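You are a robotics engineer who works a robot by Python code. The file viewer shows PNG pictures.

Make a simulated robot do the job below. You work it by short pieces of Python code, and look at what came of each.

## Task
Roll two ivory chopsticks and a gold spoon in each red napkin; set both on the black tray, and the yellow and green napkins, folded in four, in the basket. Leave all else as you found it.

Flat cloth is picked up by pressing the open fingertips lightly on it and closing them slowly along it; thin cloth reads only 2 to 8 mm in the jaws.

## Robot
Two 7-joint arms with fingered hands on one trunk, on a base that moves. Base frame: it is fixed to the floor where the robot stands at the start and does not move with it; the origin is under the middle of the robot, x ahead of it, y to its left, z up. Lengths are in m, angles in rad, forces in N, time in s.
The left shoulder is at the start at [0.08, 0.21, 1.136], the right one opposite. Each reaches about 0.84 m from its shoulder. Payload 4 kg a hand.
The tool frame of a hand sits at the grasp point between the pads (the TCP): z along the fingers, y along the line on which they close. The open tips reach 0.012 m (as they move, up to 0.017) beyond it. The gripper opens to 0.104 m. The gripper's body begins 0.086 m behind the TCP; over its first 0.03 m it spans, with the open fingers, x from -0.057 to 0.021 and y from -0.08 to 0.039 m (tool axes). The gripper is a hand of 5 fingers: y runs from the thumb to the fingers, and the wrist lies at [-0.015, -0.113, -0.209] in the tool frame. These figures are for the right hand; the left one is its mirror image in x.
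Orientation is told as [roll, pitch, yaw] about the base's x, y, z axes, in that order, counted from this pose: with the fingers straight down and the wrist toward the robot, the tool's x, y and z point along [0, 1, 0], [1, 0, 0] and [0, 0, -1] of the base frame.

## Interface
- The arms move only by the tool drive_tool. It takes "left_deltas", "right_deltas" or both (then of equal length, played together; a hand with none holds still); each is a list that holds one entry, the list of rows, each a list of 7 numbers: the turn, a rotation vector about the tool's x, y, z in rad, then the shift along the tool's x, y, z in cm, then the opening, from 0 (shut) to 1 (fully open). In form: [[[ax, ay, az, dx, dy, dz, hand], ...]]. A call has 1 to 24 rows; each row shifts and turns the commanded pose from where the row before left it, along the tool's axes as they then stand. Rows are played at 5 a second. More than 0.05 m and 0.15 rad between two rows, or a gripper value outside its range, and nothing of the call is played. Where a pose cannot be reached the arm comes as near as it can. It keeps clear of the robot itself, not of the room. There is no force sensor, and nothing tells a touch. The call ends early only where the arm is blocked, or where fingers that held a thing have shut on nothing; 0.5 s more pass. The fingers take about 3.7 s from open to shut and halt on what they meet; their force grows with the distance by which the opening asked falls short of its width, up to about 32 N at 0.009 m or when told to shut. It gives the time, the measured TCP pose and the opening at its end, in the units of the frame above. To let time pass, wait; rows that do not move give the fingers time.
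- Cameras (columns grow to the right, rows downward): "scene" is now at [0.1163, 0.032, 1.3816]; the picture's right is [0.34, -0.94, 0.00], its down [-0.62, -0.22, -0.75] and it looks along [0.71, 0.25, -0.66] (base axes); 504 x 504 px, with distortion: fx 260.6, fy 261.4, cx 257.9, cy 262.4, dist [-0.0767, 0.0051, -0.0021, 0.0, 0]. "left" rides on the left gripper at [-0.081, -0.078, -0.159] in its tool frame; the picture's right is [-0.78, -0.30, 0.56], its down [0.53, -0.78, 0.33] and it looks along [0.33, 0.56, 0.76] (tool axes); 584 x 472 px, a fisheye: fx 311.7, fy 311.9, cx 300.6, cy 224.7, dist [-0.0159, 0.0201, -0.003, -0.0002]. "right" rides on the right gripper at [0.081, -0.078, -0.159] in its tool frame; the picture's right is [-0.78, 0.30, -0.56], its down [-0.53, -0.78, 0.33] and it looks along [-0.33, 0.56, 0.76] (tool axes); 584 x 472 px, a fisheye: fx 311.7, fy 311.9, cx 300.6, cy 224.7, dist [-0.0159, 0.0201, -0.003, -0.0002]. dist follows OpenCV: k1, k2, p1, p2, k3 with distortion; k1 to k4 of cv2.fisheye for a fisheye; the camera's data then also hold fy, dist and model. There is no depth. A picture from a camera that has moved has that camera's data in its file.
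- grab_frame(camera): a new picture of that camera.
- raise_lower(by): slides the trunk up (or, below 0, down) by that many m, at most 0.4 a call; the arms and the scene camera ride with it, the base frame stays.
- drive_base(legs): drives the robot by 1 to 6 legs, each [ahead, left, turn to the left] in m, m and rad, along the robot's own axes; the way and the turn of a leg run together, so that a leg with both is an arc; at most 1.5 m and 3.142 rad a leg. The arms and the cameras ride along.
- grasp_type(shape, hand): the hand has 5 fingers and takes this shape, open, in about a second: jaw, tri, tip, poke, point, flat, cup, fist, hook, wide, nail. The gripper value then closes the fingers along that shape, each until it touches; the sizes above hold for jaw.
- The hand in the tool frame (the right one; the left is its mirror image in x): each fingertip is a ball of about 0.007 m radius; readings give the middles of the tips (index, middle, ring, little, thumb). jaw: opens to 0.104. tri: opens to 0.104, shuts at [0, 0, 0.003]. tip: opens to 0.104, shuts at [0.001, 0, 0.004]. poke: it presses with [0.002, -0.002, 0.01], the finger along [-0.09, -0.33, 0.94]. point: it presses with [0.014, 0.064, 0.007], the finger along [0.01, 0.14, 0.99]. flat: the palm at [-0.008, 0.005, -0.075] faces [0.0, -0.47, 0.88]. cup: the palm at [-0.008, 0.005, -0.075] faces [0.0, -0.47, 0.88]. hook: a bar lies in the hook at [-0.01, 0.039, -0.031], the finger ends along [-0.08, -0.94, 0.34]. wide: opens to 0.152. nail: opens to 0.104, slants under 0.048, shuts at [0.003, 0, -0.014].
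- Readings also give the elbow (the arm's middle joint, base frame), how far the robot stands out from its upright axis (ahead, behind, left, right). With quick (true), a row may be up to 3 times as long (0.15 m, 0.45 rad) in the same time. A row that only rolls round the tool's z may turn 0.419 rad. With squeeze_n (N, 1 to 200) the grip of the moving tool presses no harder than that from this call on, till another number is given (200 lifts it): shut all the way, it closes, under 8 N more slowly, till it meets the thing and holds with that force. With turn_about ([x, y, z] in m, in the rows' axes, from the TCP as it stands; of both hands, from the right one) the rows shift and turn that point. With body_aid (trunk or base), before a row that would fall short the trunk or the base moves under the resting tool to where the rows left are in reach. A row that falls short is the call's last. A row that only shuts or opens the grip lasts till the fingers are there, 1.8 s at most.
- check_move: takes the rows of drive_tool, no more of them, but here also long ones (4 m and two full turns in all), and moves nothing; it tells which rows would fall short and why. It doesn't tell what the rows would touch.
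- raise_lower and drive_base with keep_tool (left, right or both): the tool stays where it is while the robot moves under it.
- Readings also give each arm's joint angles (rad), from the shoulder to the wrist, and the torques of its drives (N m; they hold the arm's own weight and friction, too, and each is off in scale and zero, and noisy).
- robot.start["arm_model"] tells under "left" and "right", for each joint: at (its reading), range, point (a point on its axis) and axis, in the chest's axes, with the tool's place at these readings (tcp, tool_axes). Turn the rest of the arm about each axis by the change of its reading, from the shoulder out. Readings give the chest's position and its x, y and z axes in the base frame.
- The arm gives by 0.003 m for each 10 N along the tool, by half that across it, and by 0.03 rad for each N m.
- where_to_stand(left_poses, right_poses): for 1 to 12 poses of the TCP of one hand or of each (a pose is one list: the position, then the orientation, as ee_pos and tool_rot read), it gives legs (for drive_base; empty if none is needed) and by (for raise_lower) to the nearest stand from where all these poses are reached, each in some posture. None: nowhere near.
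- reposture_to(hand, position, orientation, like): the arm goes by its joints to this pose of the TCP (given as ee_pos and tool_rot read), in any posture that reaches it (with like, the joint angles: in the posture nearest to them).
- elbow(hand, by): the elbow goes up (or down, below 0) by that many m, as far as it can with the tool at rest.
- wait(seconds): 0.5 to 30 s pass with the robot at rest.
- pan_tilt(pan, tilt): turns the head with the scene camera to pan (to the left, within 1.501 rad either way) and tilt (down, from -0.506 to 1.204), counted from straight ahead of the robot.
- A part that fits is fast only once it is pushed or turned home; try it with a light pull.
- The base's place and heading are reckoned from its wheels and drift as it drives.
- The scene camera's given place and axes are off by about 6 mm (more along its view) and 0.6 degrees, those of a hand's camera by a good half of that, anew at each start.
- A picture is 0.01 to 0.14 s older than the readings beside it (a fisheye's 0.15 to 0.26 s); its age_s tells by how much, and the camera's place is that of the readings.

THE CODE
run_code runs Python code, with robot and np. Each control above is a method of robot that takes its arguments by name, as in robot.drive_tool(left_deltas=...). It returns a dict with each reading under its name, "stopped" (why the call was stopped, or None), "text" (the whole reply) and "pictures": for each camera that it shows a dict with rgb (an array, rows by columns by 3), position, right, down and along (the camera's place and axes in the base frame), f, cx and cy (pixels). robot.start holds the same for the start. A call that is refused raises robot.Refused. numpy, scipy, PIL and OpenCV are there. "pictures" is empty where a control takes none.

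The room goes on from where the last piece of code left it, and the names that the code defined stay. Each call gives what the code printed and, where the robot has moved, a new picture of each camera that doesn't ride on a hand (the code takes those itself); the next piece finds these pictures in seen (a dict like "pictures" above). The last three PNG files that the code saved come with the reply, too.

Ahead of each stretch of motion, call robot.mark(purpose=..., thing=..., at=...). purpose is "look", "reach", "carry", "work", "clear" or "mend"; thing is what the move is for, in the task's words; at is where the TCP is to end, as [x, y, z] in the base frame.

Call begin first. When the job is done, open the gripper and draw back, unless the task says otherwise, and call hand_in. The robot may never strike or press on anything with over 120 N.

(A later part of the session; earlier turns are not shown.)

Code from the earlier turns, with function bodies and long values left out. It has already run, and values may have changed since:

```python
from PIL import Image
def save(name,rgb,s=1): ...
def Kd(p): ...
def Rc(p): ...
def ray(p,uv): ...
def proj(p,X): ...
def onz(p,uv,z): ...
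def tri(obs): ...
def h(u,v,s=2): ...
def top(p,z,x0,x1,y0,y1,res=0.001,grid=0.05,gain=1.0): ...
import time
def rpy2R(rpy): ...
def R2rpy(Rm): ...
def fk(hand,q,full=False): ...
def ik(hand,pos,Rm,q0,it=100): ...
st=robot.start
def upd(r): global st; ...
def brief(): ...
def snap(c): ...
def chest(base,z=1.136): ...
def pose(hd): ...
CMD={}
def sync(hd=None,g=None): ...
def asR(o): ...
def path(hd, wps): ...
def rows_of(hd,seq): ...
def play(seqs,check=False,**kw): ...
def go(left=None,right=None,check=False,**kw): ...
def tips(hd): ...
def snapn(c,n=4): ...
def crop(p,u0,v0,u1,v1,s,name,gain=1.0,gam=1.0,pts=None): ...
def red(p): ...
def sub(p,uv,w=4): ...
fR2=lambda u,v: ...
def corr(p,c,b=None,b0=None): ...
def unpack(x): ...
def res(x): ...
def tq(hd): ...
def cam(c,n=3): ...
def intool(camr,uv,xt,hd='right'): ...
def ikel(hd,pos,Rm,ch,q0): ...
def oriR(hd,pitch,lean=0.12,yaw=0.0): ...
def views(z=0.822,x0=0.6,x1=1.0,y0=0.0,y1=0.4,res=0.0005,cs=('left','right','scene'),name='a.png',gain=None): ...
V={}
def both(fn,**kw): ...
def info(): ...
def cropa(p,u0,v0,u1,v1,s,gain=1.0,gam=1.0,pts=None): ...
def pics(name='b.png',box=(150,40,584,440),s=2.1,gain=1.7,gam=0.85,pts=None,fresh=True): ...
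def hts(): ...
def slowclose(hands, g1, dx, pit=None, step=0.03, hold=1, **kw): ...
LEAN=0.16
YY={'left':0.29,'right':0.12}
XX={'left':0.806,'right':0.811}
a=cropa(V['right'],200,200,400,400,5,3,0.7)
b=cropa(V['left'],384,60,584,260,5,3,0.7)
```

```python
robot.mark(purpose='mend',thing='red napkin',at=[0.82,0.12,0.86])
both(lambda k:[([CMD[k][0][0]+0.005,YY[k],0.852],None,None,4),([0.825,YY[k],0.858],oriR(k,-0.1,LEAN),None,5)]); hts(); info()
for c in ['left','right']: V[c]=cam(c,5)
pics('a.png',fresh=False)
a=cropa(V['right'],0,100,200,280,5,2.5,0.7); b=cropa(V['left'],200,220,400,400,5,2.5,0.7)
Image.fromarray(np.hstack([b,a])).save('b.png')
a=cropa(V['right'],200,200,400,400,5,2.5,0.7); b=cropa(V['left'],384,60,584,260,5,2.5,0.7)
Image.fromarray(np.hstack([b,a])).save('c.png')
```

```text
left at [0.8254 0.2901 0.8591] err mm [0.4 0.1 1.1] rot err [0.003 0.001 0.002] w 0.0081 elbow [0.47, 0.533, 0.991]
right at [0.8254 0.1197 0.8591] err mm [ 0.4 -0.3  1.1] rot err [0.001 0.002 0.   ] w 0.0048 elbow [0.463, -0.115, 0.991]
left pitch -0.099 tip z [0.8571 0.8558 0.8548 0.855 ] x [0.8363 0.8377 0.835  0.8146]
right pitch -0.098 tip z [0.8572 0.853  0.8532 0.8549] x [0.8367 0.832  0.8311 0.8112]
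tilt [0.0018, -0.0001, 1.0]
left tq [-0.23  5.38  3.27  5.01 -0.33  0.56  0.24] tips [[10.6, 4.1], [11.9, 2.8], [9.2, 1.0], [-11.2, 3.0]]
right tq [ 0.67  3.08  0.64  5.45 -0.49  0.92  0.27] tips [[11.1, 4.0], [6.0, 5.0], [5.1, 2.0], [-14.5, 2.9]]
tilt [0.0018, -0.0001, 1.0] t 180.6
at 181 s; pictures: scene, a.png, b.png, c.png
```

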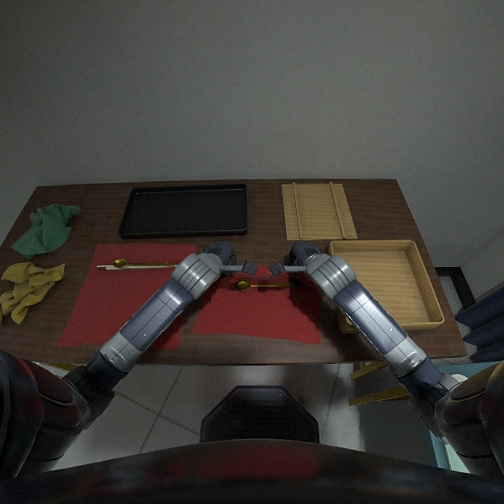

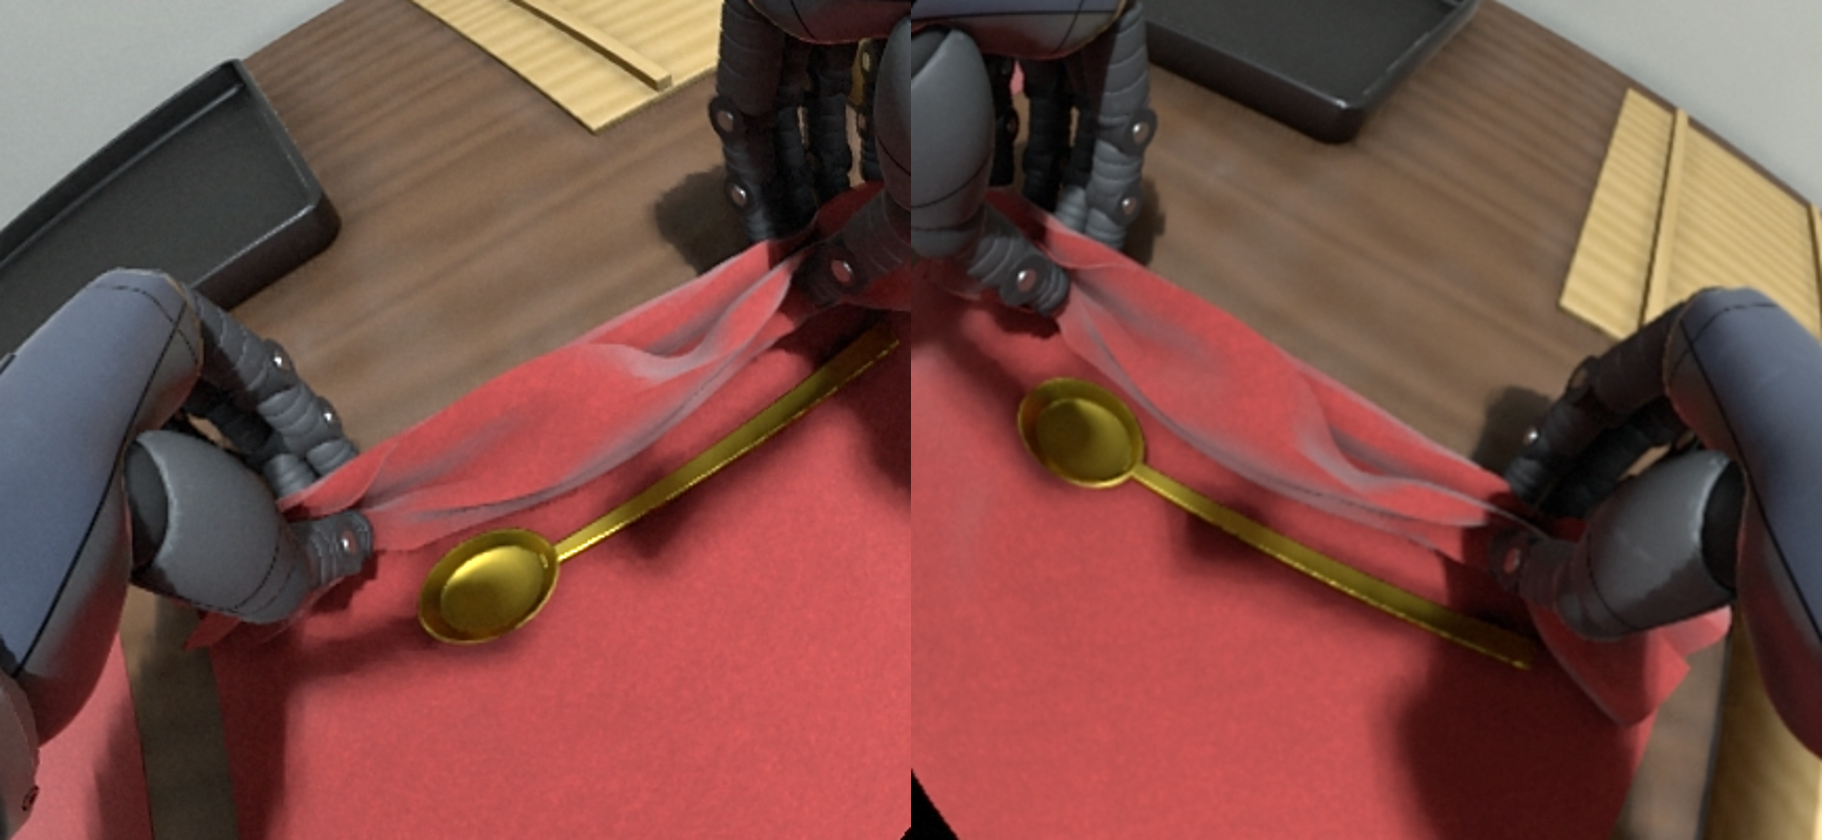

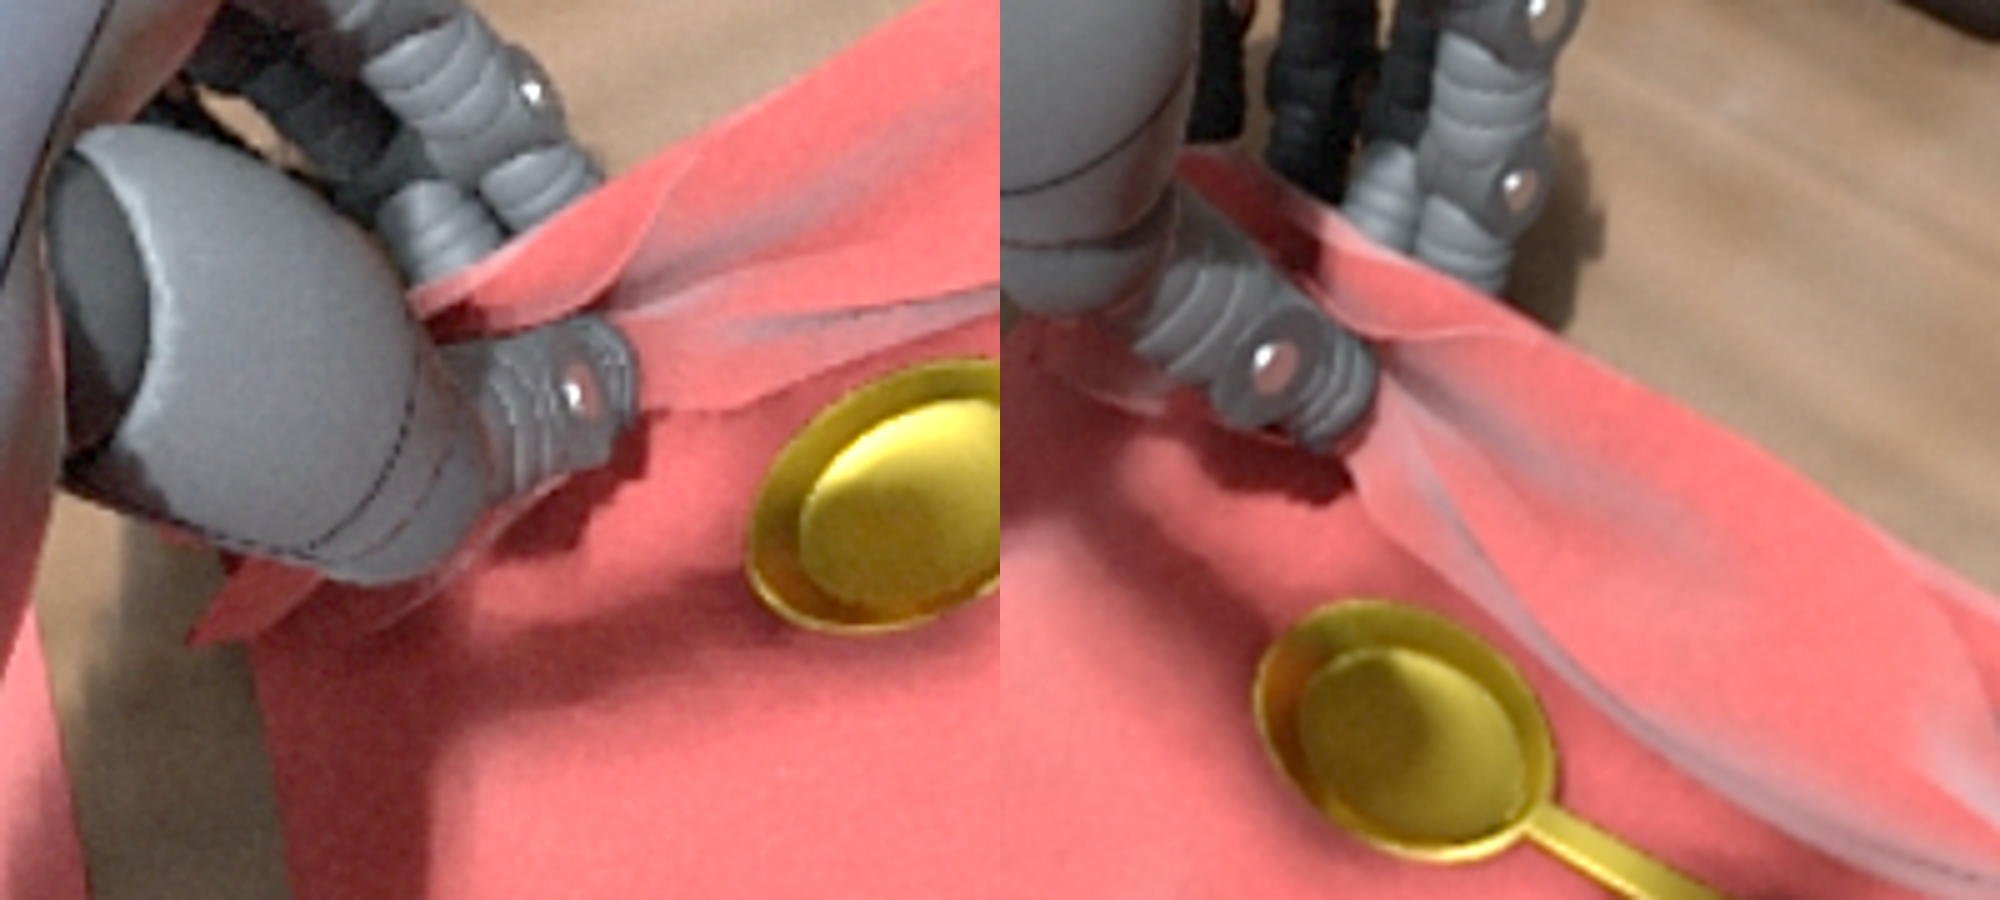

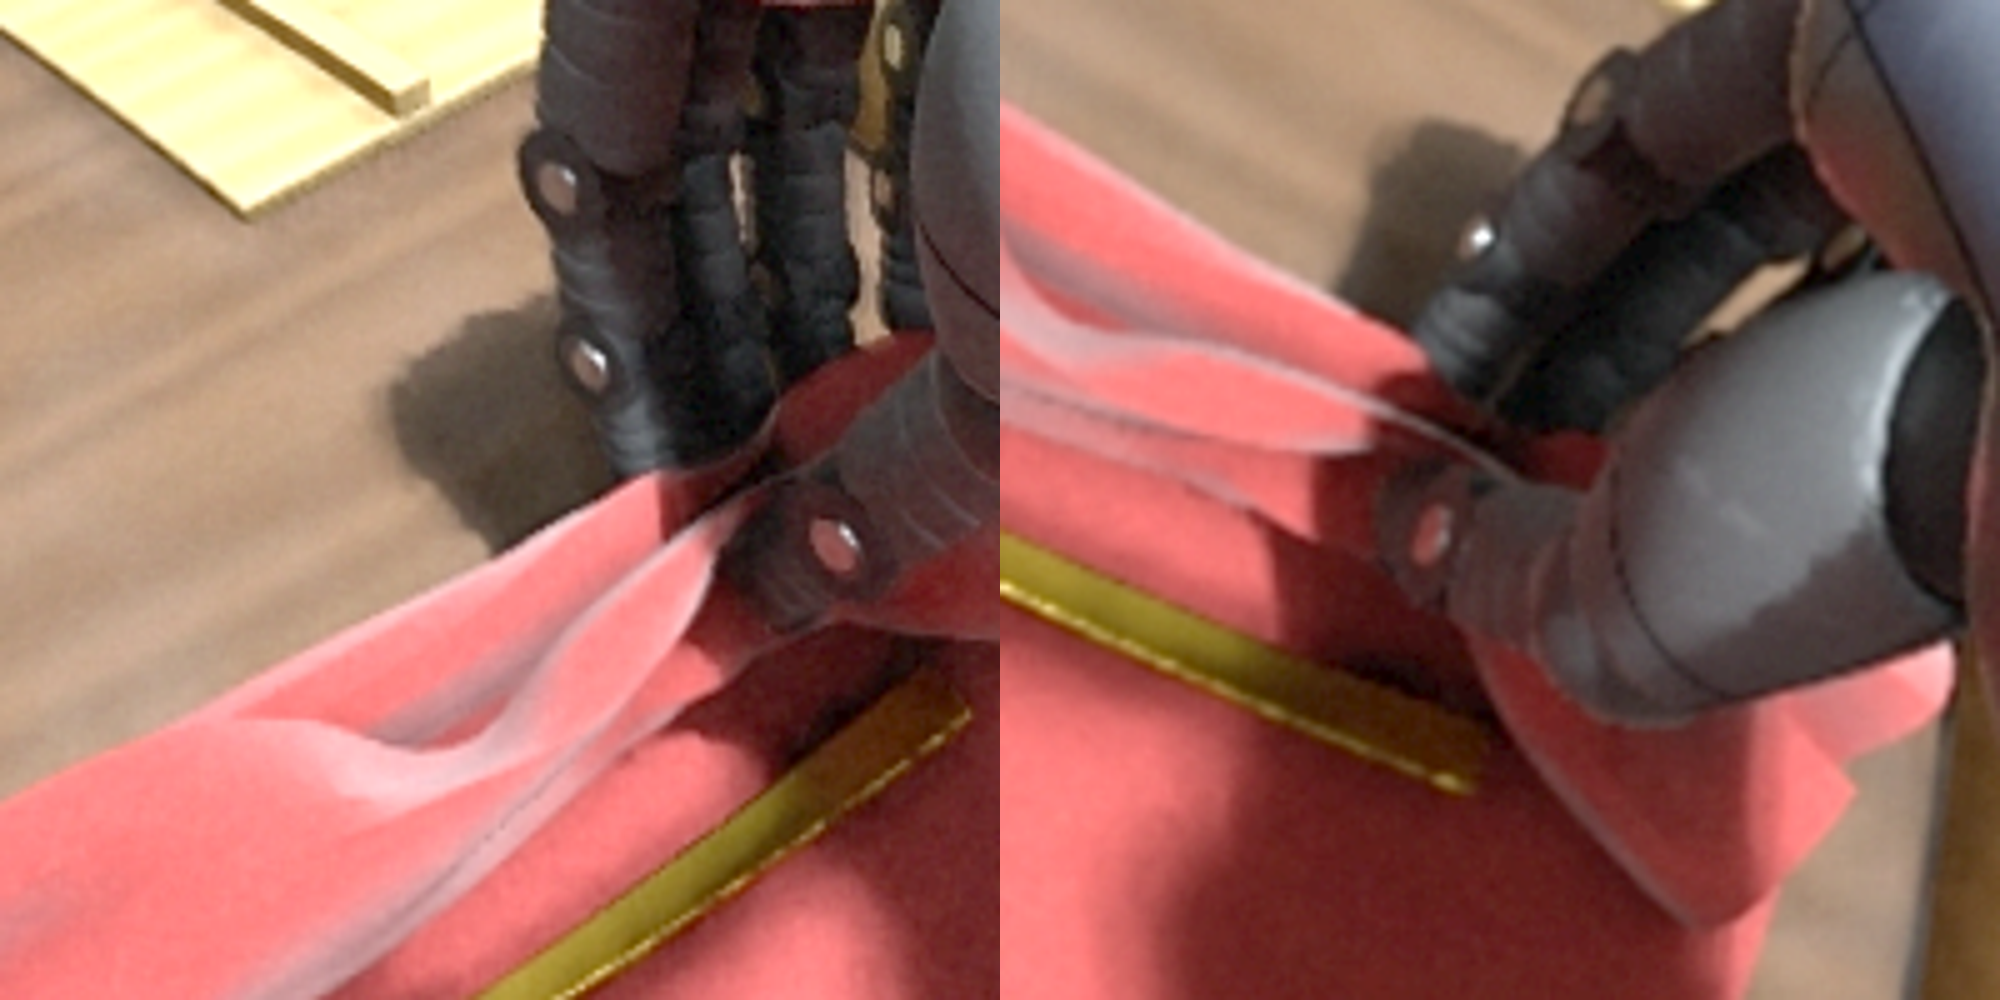

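```python
both(lambda k:[([0.836,YY[k],0.8345],oriR(k,-0.03,LEAN),None,5)]); hts()
robot.mark(purpose='clear',thing='red napkin',at=[0.80,0.10,0.89])
both(lambda k:[([0.836,YY[k],0.836],None,0.3,3),([0.834,YY[k],0.865],None,0.36,3)])
time.sleep(0.4); pics('b.png')
robot.mark(purpose='reach',thing='red napkin',at=[0.68,0.09,0.835])
LEAN=0.06; YY={'left':0.31,'right':0.09}
w=lambda k:[([0.80,(YY[k]+CMD[k][0][1])/2,0.89],None,0.45,3),([0.69,YY[k],0.885],oriR(k,0,LEAN),0.6,7)]
both(w,check=True); both(w); brief()
views(z=0.82,x0=0.55,x1=0.92,cs=('left','right'),name='c.png')
```

```text
left at [0.8367 0.2902 0.8373] err mm [0.7 0.2 2.8] rot err [-0.001 -0.007  0.002] w 0.0081 elbow [0.489, 0.533, 0.995]
right at [0.8363 0.1198 0.8364] err mm [ 0.3 -0.2  1.9] rot err [ 0.002 -0.008  0.004] w 0.0003 elbow [0.482, -0.115, 0.995]
left pitch -0.037 tip z [0.8357 0.8323 0.8323 0.8339] x [0.8467 0.8471 0.846  0.8256]
right pitch -0.038 tip z [0.8345 0.8285 0.8302 0.8321] x [0.843  0.8428 0.8423 0.8233]
tilt [0.0011, 0.0, 1.0]
left at [0.8345 0.2904 0.8657] err mm [0.5 0.4 0.7] rot err [ 0.001 -0.001  0.   ] w 0.0372 elbow [0.497, 0.537, 1.0]
right at [0.834  0.1197 0.8662] err mm [ 0.  -0.3  1.2] rot err [ 0.001  0.002 -0.002] w 0.0363 elbow [0.493, -0.122, 1.001]
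every row is in reach
left fingertips at the last pose, as now bent (base frame): [[0.716, 0.304, 0.882], [0.716, 0.321, 0.881], [0.716, 0.338, 0.884], [0.718, 0.354, 0.895], [0.663, 0.31, 0.882]]
right fingertips at the last pose, as now bent (base frame): [[0.715, 0.096, 0.882], [0.715, 0.079, 0.881], [0.716, 0.062, 0.884], [0.718, 0.048, 0.895], [0.664, 0.09, 0.883]]
left at [0.6906 0.3102 0.8854] err mm [0.6 0.2 0.4] rot err [-0.001 -0.005  0.002] w 0.0612 elbow [0.431, 0.591, 1.019]
right at [0.69   0.0895 0.8853] err mm [ 0.  -0.5  0.3] rot err [ 0.003 -0.004  0.004] w 0.0618 elbow [0.425, -0.193, 1.036]
left [0.6906, 0.3102, 0.8854] [-0.061, -0.005, 0.002] w 0.0612 q [1.443, 0.56, -2.311, 2.175, -0.12, -1.368, 1.054] elb [0.431, 0.591, 1.019]
right [0.69, 0.0895, 0.8853] [0.063, -0.004, 0.004] w 0.0618 q [1.501, 0.651, -2.327, 2.199, -0.065, -1.309, 1.063] elb [0.425, -0.193, 1.036]
base [0.3456, 0.2112, 0.007] chest [0.3464, 0.2099, 1.2662] t 188.8
at 189 s; pictures: scene, b.png, c.png
```

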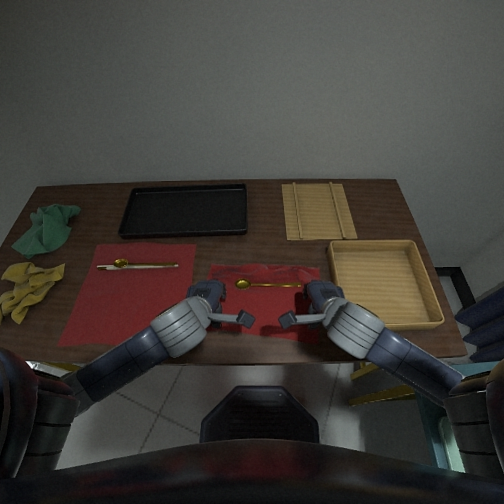

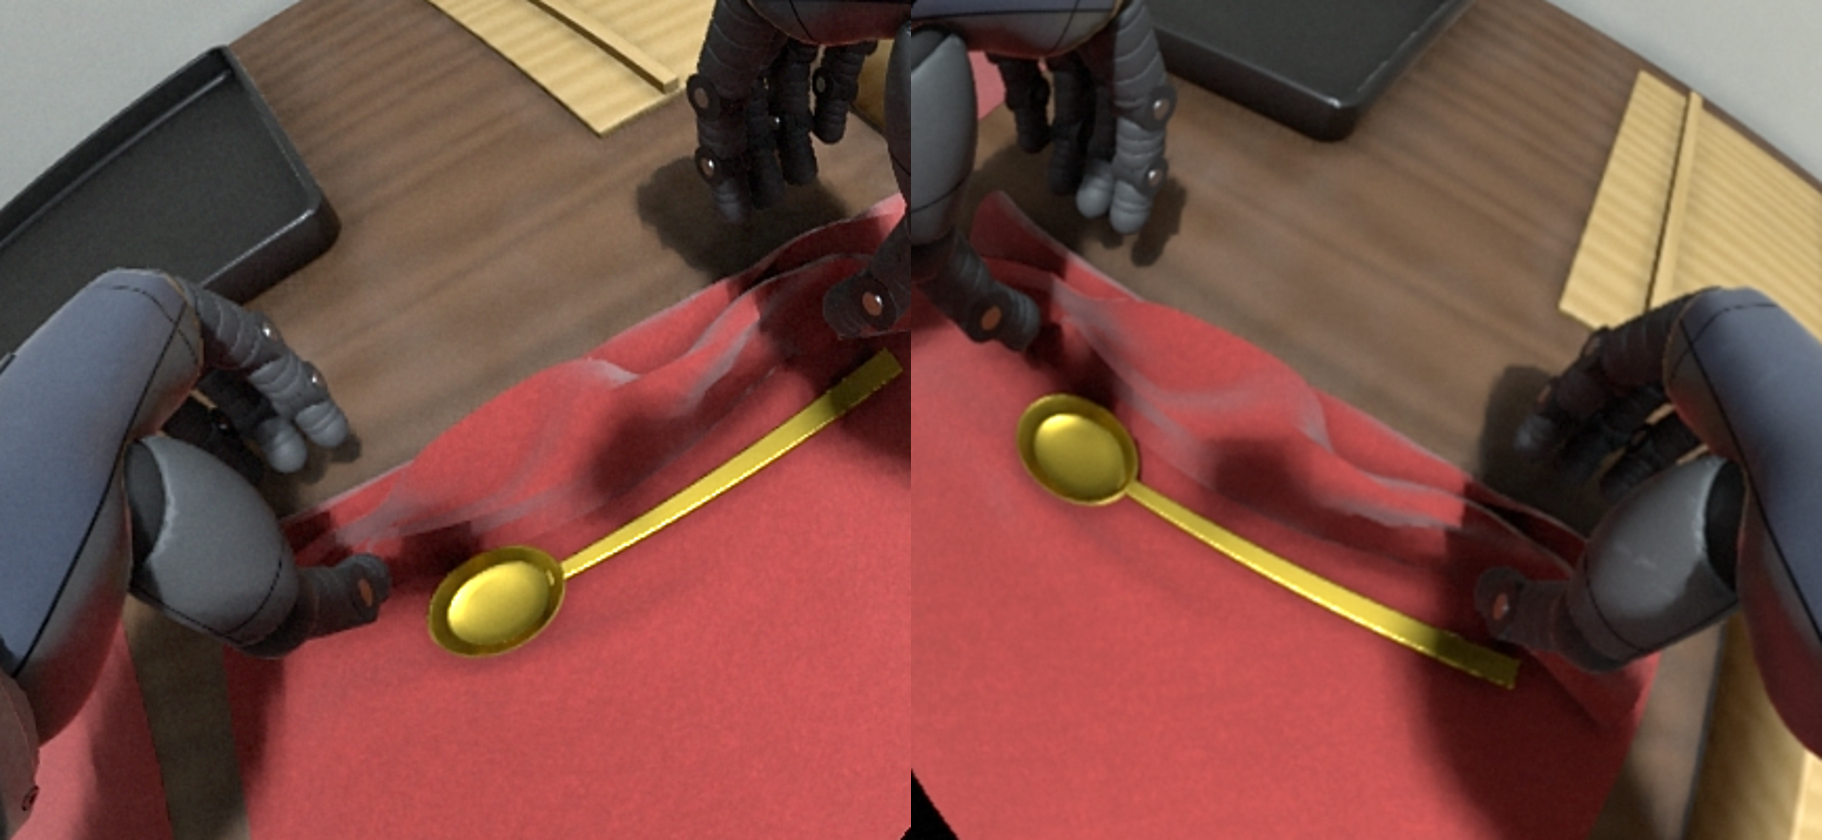

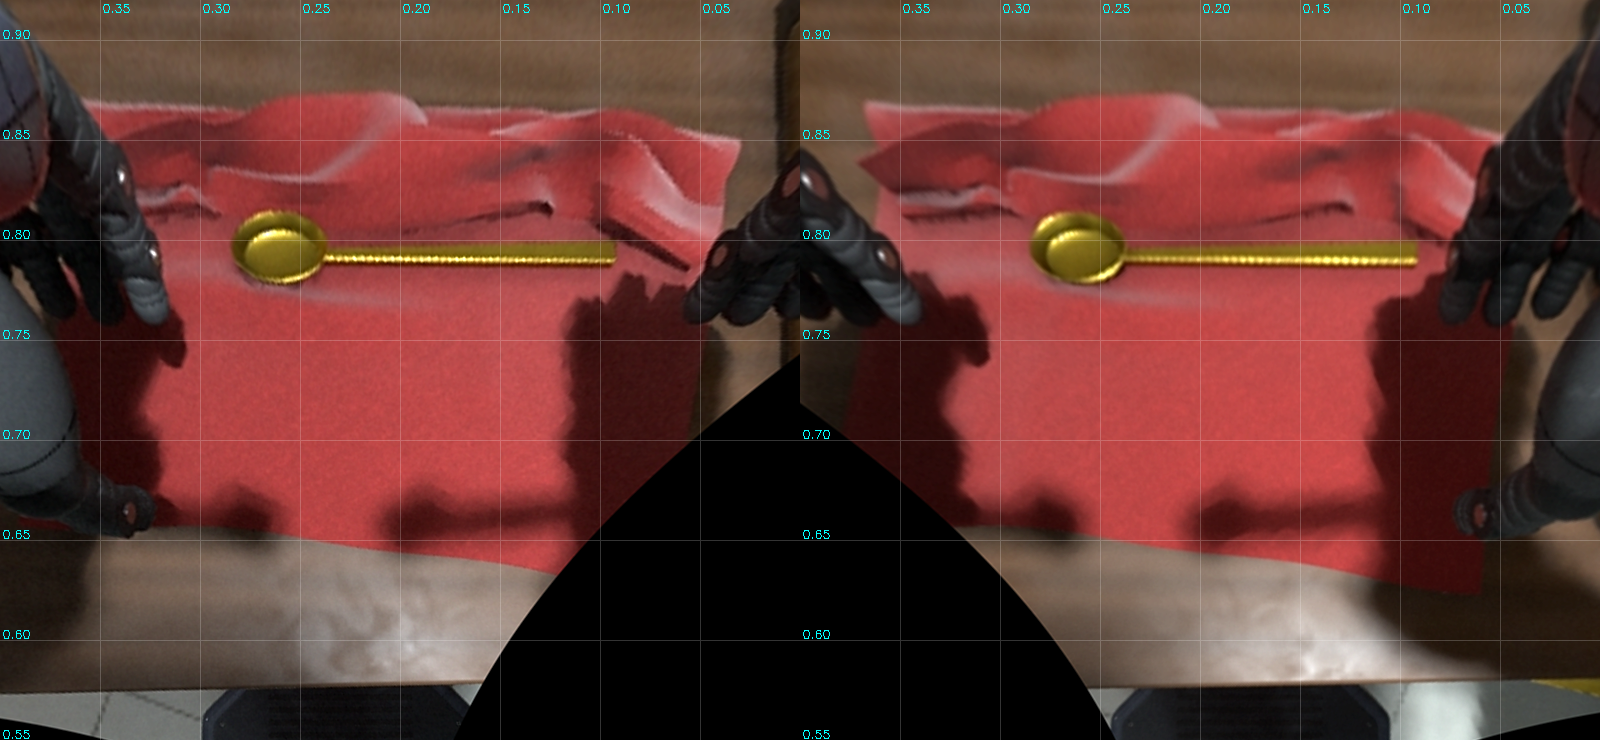

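```python
robot.mark(purpose='mend',thing='red napkin',at=[0.82,0.09,0.84])
YY={'left':0.312,'right':0.085}
both(lambda k:[([0.805,YY[k],0.875],oriR(k,-0.2,LEAN),0.28,7)]); brief()
for c in ['left','right']: V[c]=cam(c,5)
pics('a.png',fresh=False,gain=2.0)
def stereo(x0,x1,y0,y1,zs,res=0.0005,name='b.png',gain=2.0,cs=('left','right')):
    rows=[np.hstack([top(V[c],z,x0,x1,y0,y1,res,0.05,gain) for c in cs]) for z in zs]
    Image.fromarray(np.vstack(rows)).save(name)
stereo(0.76,0.90,0.0,0.40,[0.82,0.835,0.845])
```

```text
left at [0.8054 0.3121 0.876 ] err mm [0.4 0.1 1. ] rot err [0.002 0.001 0.   ] w 0.0291 elbow [0.446, 0.55, 0.997]
right at [0.8049 0.0853 0.8758] err mm [-0.1  0.3  0.8] rot err [ 0.003 -0.002  0.003] w 0.0303 elbow [0.449, -0.162, 1.015]
left [0.8054, 0.3121, 0.876] [-0.058, -0.199, 0.0] w 0.0291 q [1.26, 0.424, -1.941, 1.89, -0.187, -1.084, 0.89] elb [0.446, 0.55, 0.997]
right [0.8049, 0.0853, 0.8758] [0.063, -0.202, 0.002] w 0.0303 q [1.318, 0.545, -2.004, 1.915, -0.126, -1.042, 0.955] elb [0.449, -0.162, 1.015]
base [0.3456, 0.2112, 0.008] chest [0.3468, 0.2098, 1.2669] t 191.2
at 191 s; pictures: scene, a.png, b.png
```

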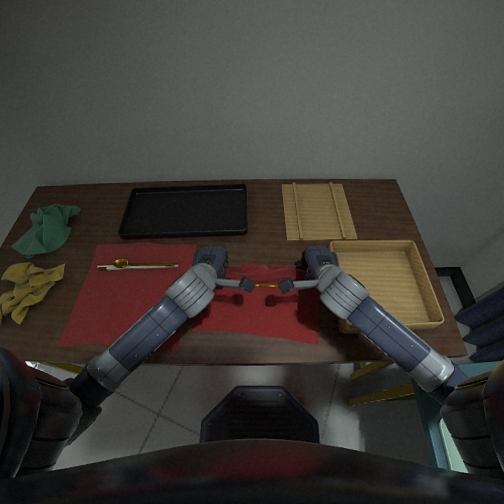

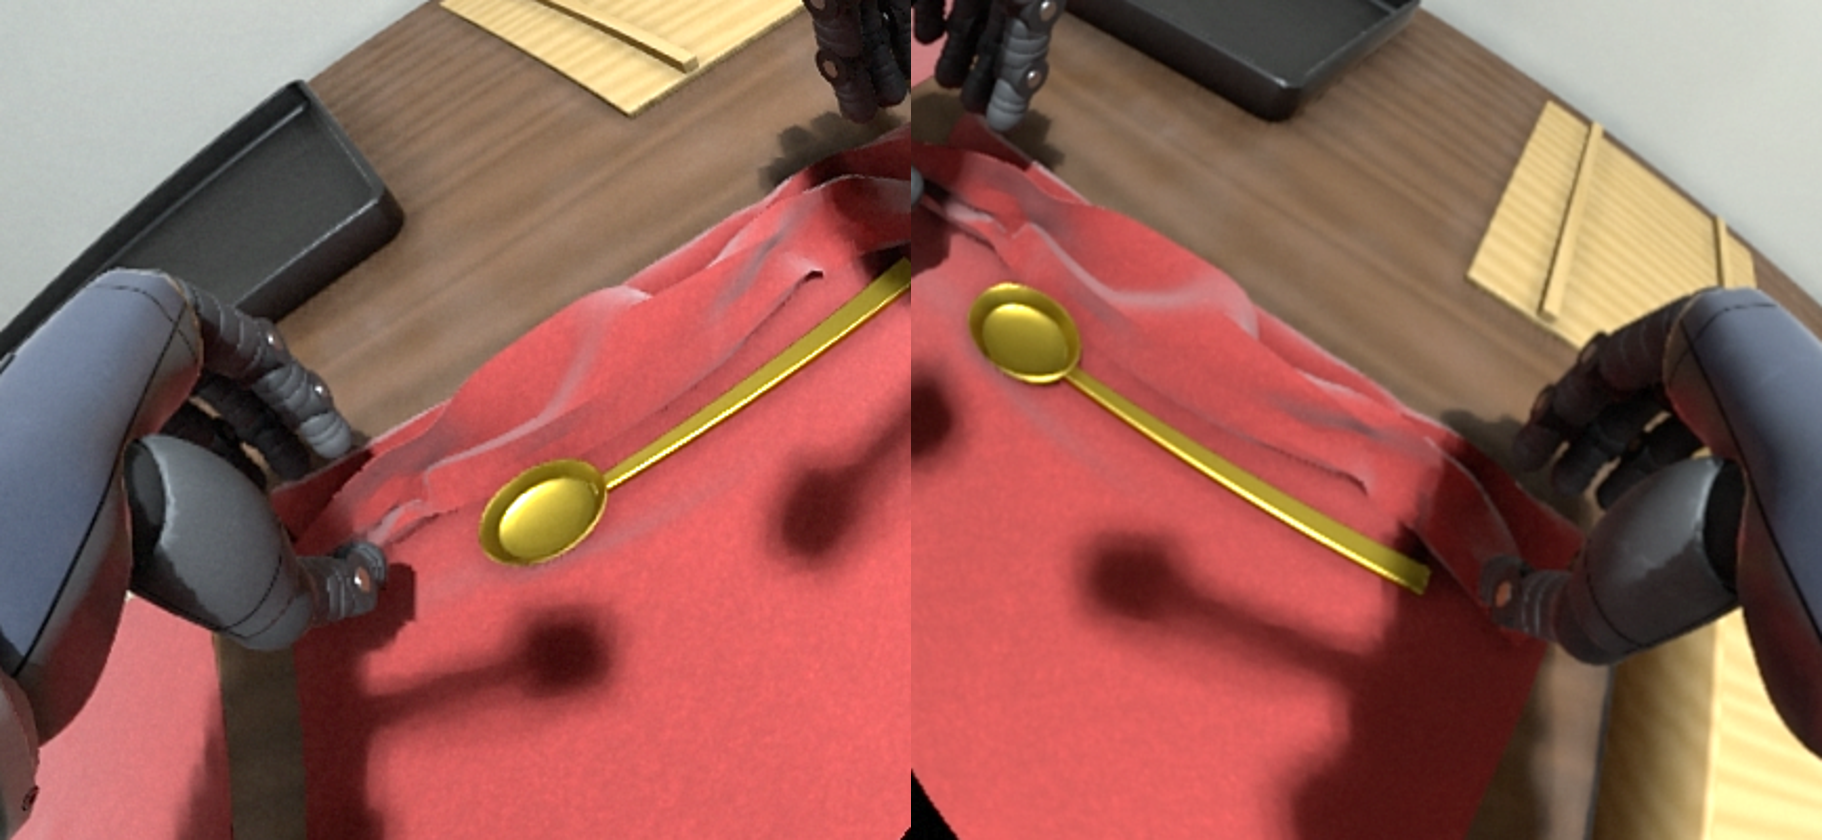

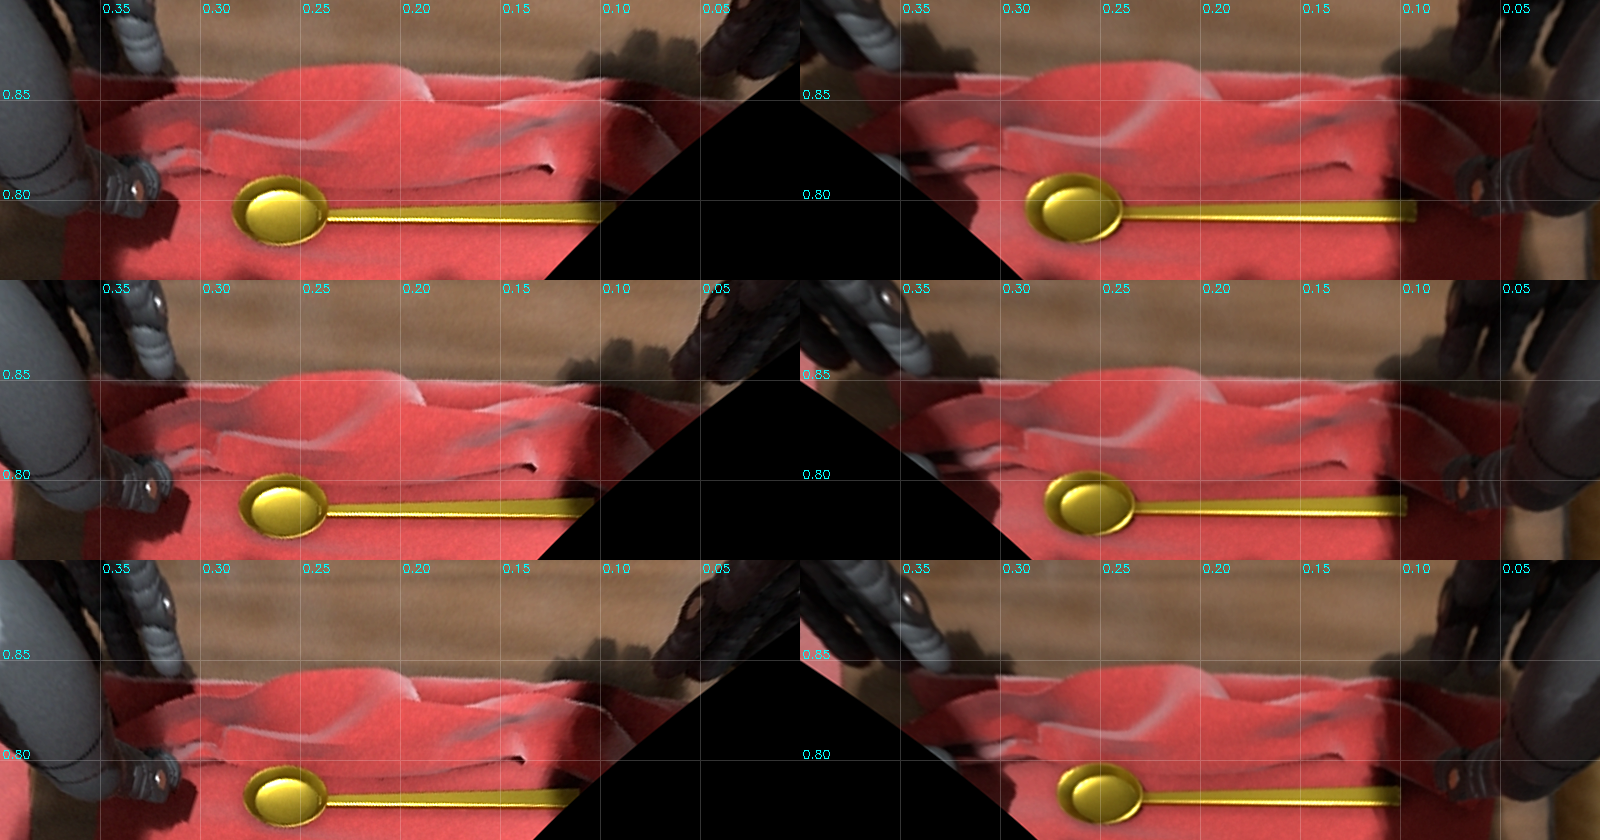

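```python
YY={'left':0.31,'right':0.082}; XX={'left':0.817,'right':0.808}
both(lambda k:[([XX[k]-0.004,YY[k],0.858],oriR(k,-0.35,LEAN),0.25,3),([XX[k],YY[k],0.839],None,None,3)],squeeze_n=7); hts()
slowclose(['left','right'],0.13,[-0.005,0,-0.002],hold=2)
both(lambda k:[([XX[k]-0.008,YY[k],0.836],None,0.0,1),(None,None,None,1)]); hts()
both(lambda k:[([XX[k]+0.015,YY[k],0.868],oriR(k,-0.2,LEAN),None,5)]); hts(); info()
pics('a.png',gain=2.0)
```

```text
left at [0.8173 0.3103 0.8417] err mm [0.3 0.3 2.7] rot err [-0.003 -0.004  0.001] w 0.0279 elbow [0.431, 0.556, 0.999]
right at [0.8081 0.0822 0.8402] err mm [0.1 0.2 1.2] rot err [0.005 0.003 0.004] w 0.0258 elbow [0.422, -0.163, 1.015]
left pitch -0.354 tip z [0.8452 0.844  0.847  0.8316] x [0.8376 0.8373 0.838  0.7988]
right pitch -0.347 tip z [0.8433 0.8427 0.846  0.8293] x [0.8292 0.8289 0.8286 0.789 ]
tilt [0.0011, -0.0002, 1.0]
left at [0.8119 0.3105 0.8377] err mm [-0.1  0.5  0.7] rot err [-0.003 -0.001  0.001] w 0.0111 elbow [0.429, 0.56, 1.001]
right at [0.8035 0.0822 0.838 ] err mm [0.5 0.2 1. ] rot err [0.005 0.003 0.004] w 0.0153 elbow [0.42, -0.165, 1.016]
left at [0.8092 0.3103 0.837 ] err mm [0.2 0.3 1. ] rot err [-0.003 -0.001  0.001] w 0.0 elbow [0.428, 0.5611, 1.002]
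right at [0.8001 0.0823 0.8371] err mm [0.1 0.3 1.1] rot err [0.003 0.003 0.003] w 0.0 elbow [0.418, -0.167, 1.017]
left pitch -0.351 tip z [0.8347 0.8325 0.8361 0.8301] x [0.8155 0.8142 0.8106 0.8018]
right pitch -0.347 tip z [0.8352 0.8338 0.8367 0.8307] x [0.8069 0.806  0.8039 0.7926]
tilt [0.0016, -0.0001, 1.0]
left at [0.8325 0.3109 0.8693] err mm [0.5 0.9 1.3] rot err [ 0.002 -0.002  0.   ] w 0.0 elbow [0.455, 0.53, 0.988]
right at [0.8231 0.082  0.869 ] err mm [0.1 0.  1. ] rot err [ 0.003 -0.003 -0.001] w 0.0 elbow [0.454, -0.152, 1.009]
left pitch -0.202 tip z [0.8665 0.864  0.8673 0.8639] x [0.8354 0.8357 0.833  0.8252]
right pitch -0.203 tip z [0.8661 0.8637 0.8672 0.864 ] x [0.8238 0.8254 0.8221 0.8178]
tilt [0.0018, -0.0002, 1.0]
left tq [-0.39  4.34  2.71  5.01 -0.32  0.6   0.09] tips [[2.3, 3.7], [2.1, 5.2], [0.1, 0.4], [-8.2, 3.8]]
right tq [ 0.28  3.3   1.12  5.12 -0.76  0.86  0.26] tips [[0.1, 3.4], [1.2, 4.9], [-1.3, -0.1], [-6.2, 3.8]]
tilt [0.0018, -0.0002, 1.0] t 198.9
at 199 s; pictures: scene, a.png
```

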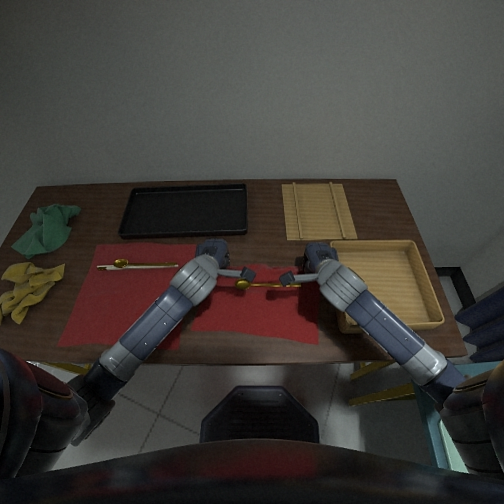

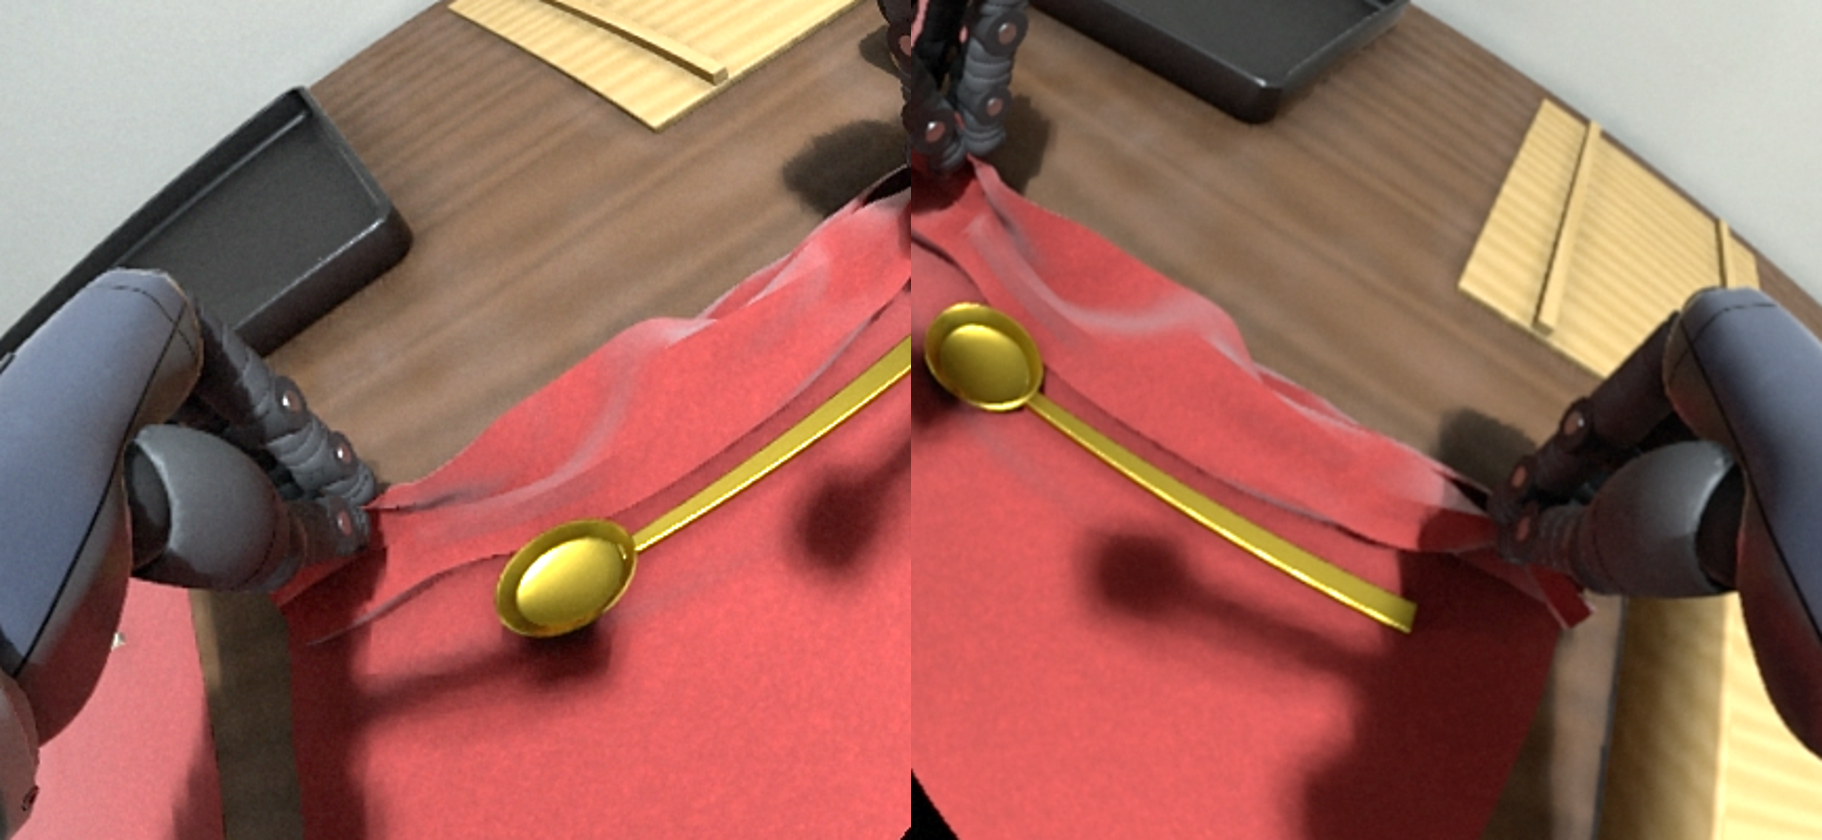

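```python
go(left=[([0.86,0.31,0.888],oriR('left',-0.05,LEAN),None,4),([0.895,0.31,0.88],oriR('left',0.05,LEAN),None,4)],right=[([0.86,0.082,0.892],oriR('right',-0.05,LEAN),None,4),([0.90,0.082,0.885],oriR('right',0.05,LEAN),None,4)]); hts(); info()
pics('a.png',gain=2.0); stereo(0.76,0.96,0.0,0.40,[0.822])
```

```text
left at [0.8956 0.3112 0.8811] err mm [0.6 1.2 1.1] rot err [ 0.002 -0.006 -0.   ] w 0.0 elbow [0.571, 0.537, 1.032]
right at [0.9003 0.0821 0.886 ] err mm [0.3 0.1 1. ] rot err [-0.001 -0.005  0.   ] w 0.0 elbow [0.573, -0.143, 1.048]
left pitch 0.044 tip z [0.8777 0.8752 0.8791 0.8776] x [0.8978 0.8974 0.8956 0.8872]
right pitch 0.045 tip z [0.883  0.8805 0.8846 0.8825] x [0.9003 0.9014 0.8989 0.8939]
tilt [0.0028, -0.0001, 1.0]
left tq [-0.05 10.13  3.74  4.33 -0.31  0.51  0.13] tips [[2.3, 3.7], [2.1, 5.2], [0.1, 0.4], [-8.2, 3.8]]
right tq [ 0.32  8.74  2.23  4.3  -0.55  0.73  0.26] tips [[0.1, 3.4], [1.3, 4.8], [-1.3, -0.1], [-6.2, 3.8]]
tilt [0.0028, -0.0001, 1.0] t 201.5
at 202 s; pictures: scene, a.png, b.png
```

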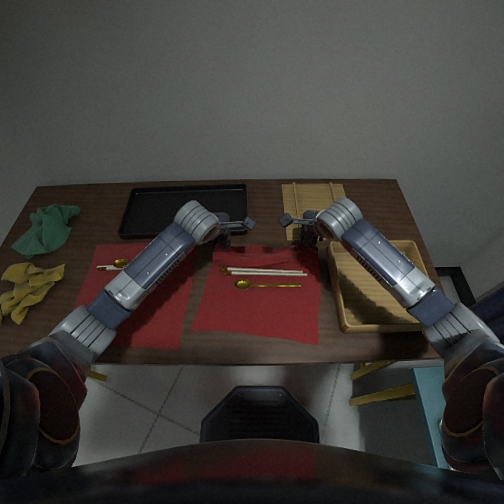

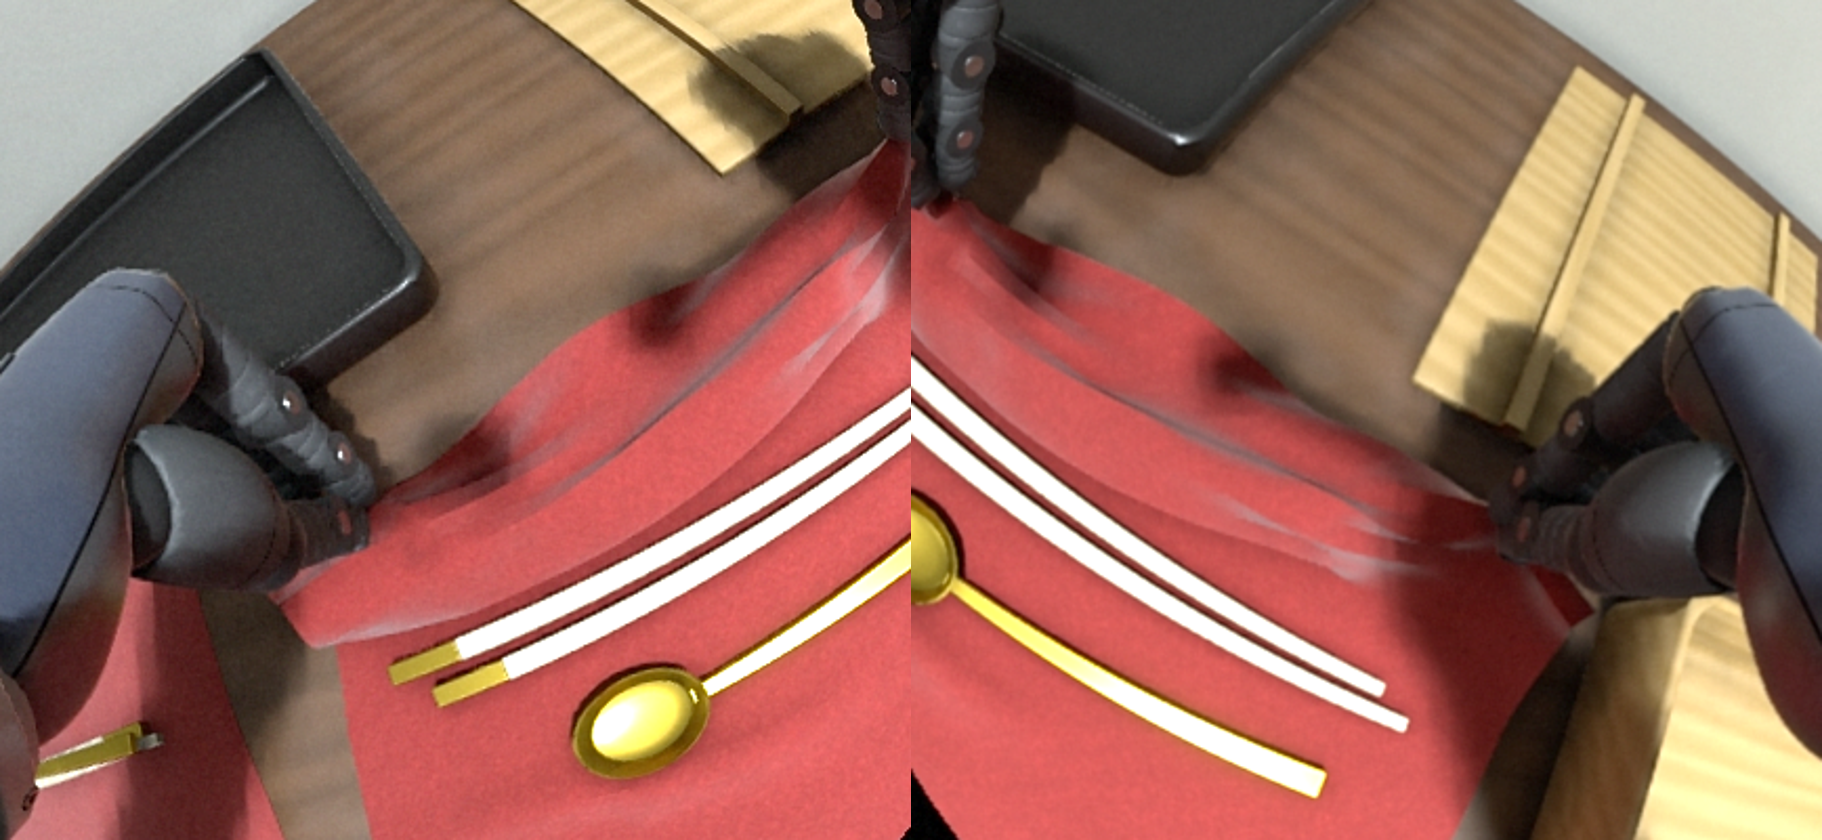

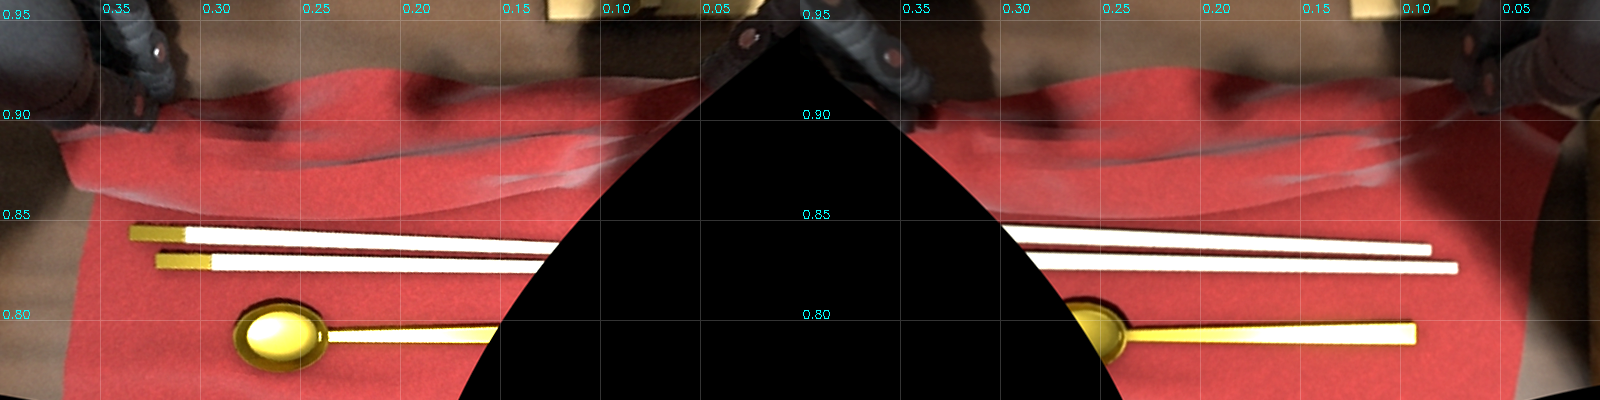

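```python
go(left=[([0.922,0.31,0.858],oriR('left',0.0,LEAN),None,3),([0.93,0.31,0.84],None,None,3)],right=[([0.93,0.082,0.862],oriR('right',0.0,LEAN),None,3),([0.939,0.082,0.843],None,None,3)]); hts()
pics('c.png',gain=2.0)
go(left=[([0.925,0.31,0.846],None,0.18,3),([0.905,0.305,0.875],oriR('left',-0.2,LEAN),0.25,4)],right=[([0.933,0.082,0.849],None,0.18,3),([0.91,0.09,0.875],oriR('right',-0.2,LEAN),0.25,4)])
time.sleep(0.4); pics('a.png',gain=2.0); stereo(0.76,1.0,0.0,0.40,[0.822,0.832])
```

```text
left at [0.93   0.3114 0.8402] err mm [0.  1.4 0.2] rot err [ 0.004  0.004 -0.   ] w 0.0 elbow [0.579, 0.525, 1.032]
right at [0.9393 0.0825 0.8443] err mm [0.3 0.5 1.3] rot err [-0.001 -0.004 -0.002] w 0.0 elbow [0.585, -0.129, 1.048]
left pitch 0.004 tip z [0.8369 0.8344 0.8382 0.8364] x [0.9323 0.9321 0.9301 0.9218]
right pitch -0.004 tip z [0.8413 0.8388 0.8428 0.8404] x [0.9394 0.9406 0.938  0.9331]
tilt [0.0029, -0.0001, 1.0]
left at [0.9045 0.3055 0.8757] err mm [-0.5  0.5  0.7] rot err [ 0.004 -0.002  0.001] w 0.0276 elbow [0.526, 0.527, 1.005]
right at [0.9099 0.0901 0.8761] err mm [-0.1  0.1  1.1] rot err [-0.001 -0.002 -0.002] w 0.0252 elbow [0.531, -0.134, 1.02]
at 205 s; pictures: scene, c.png, a.png, b.png
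```

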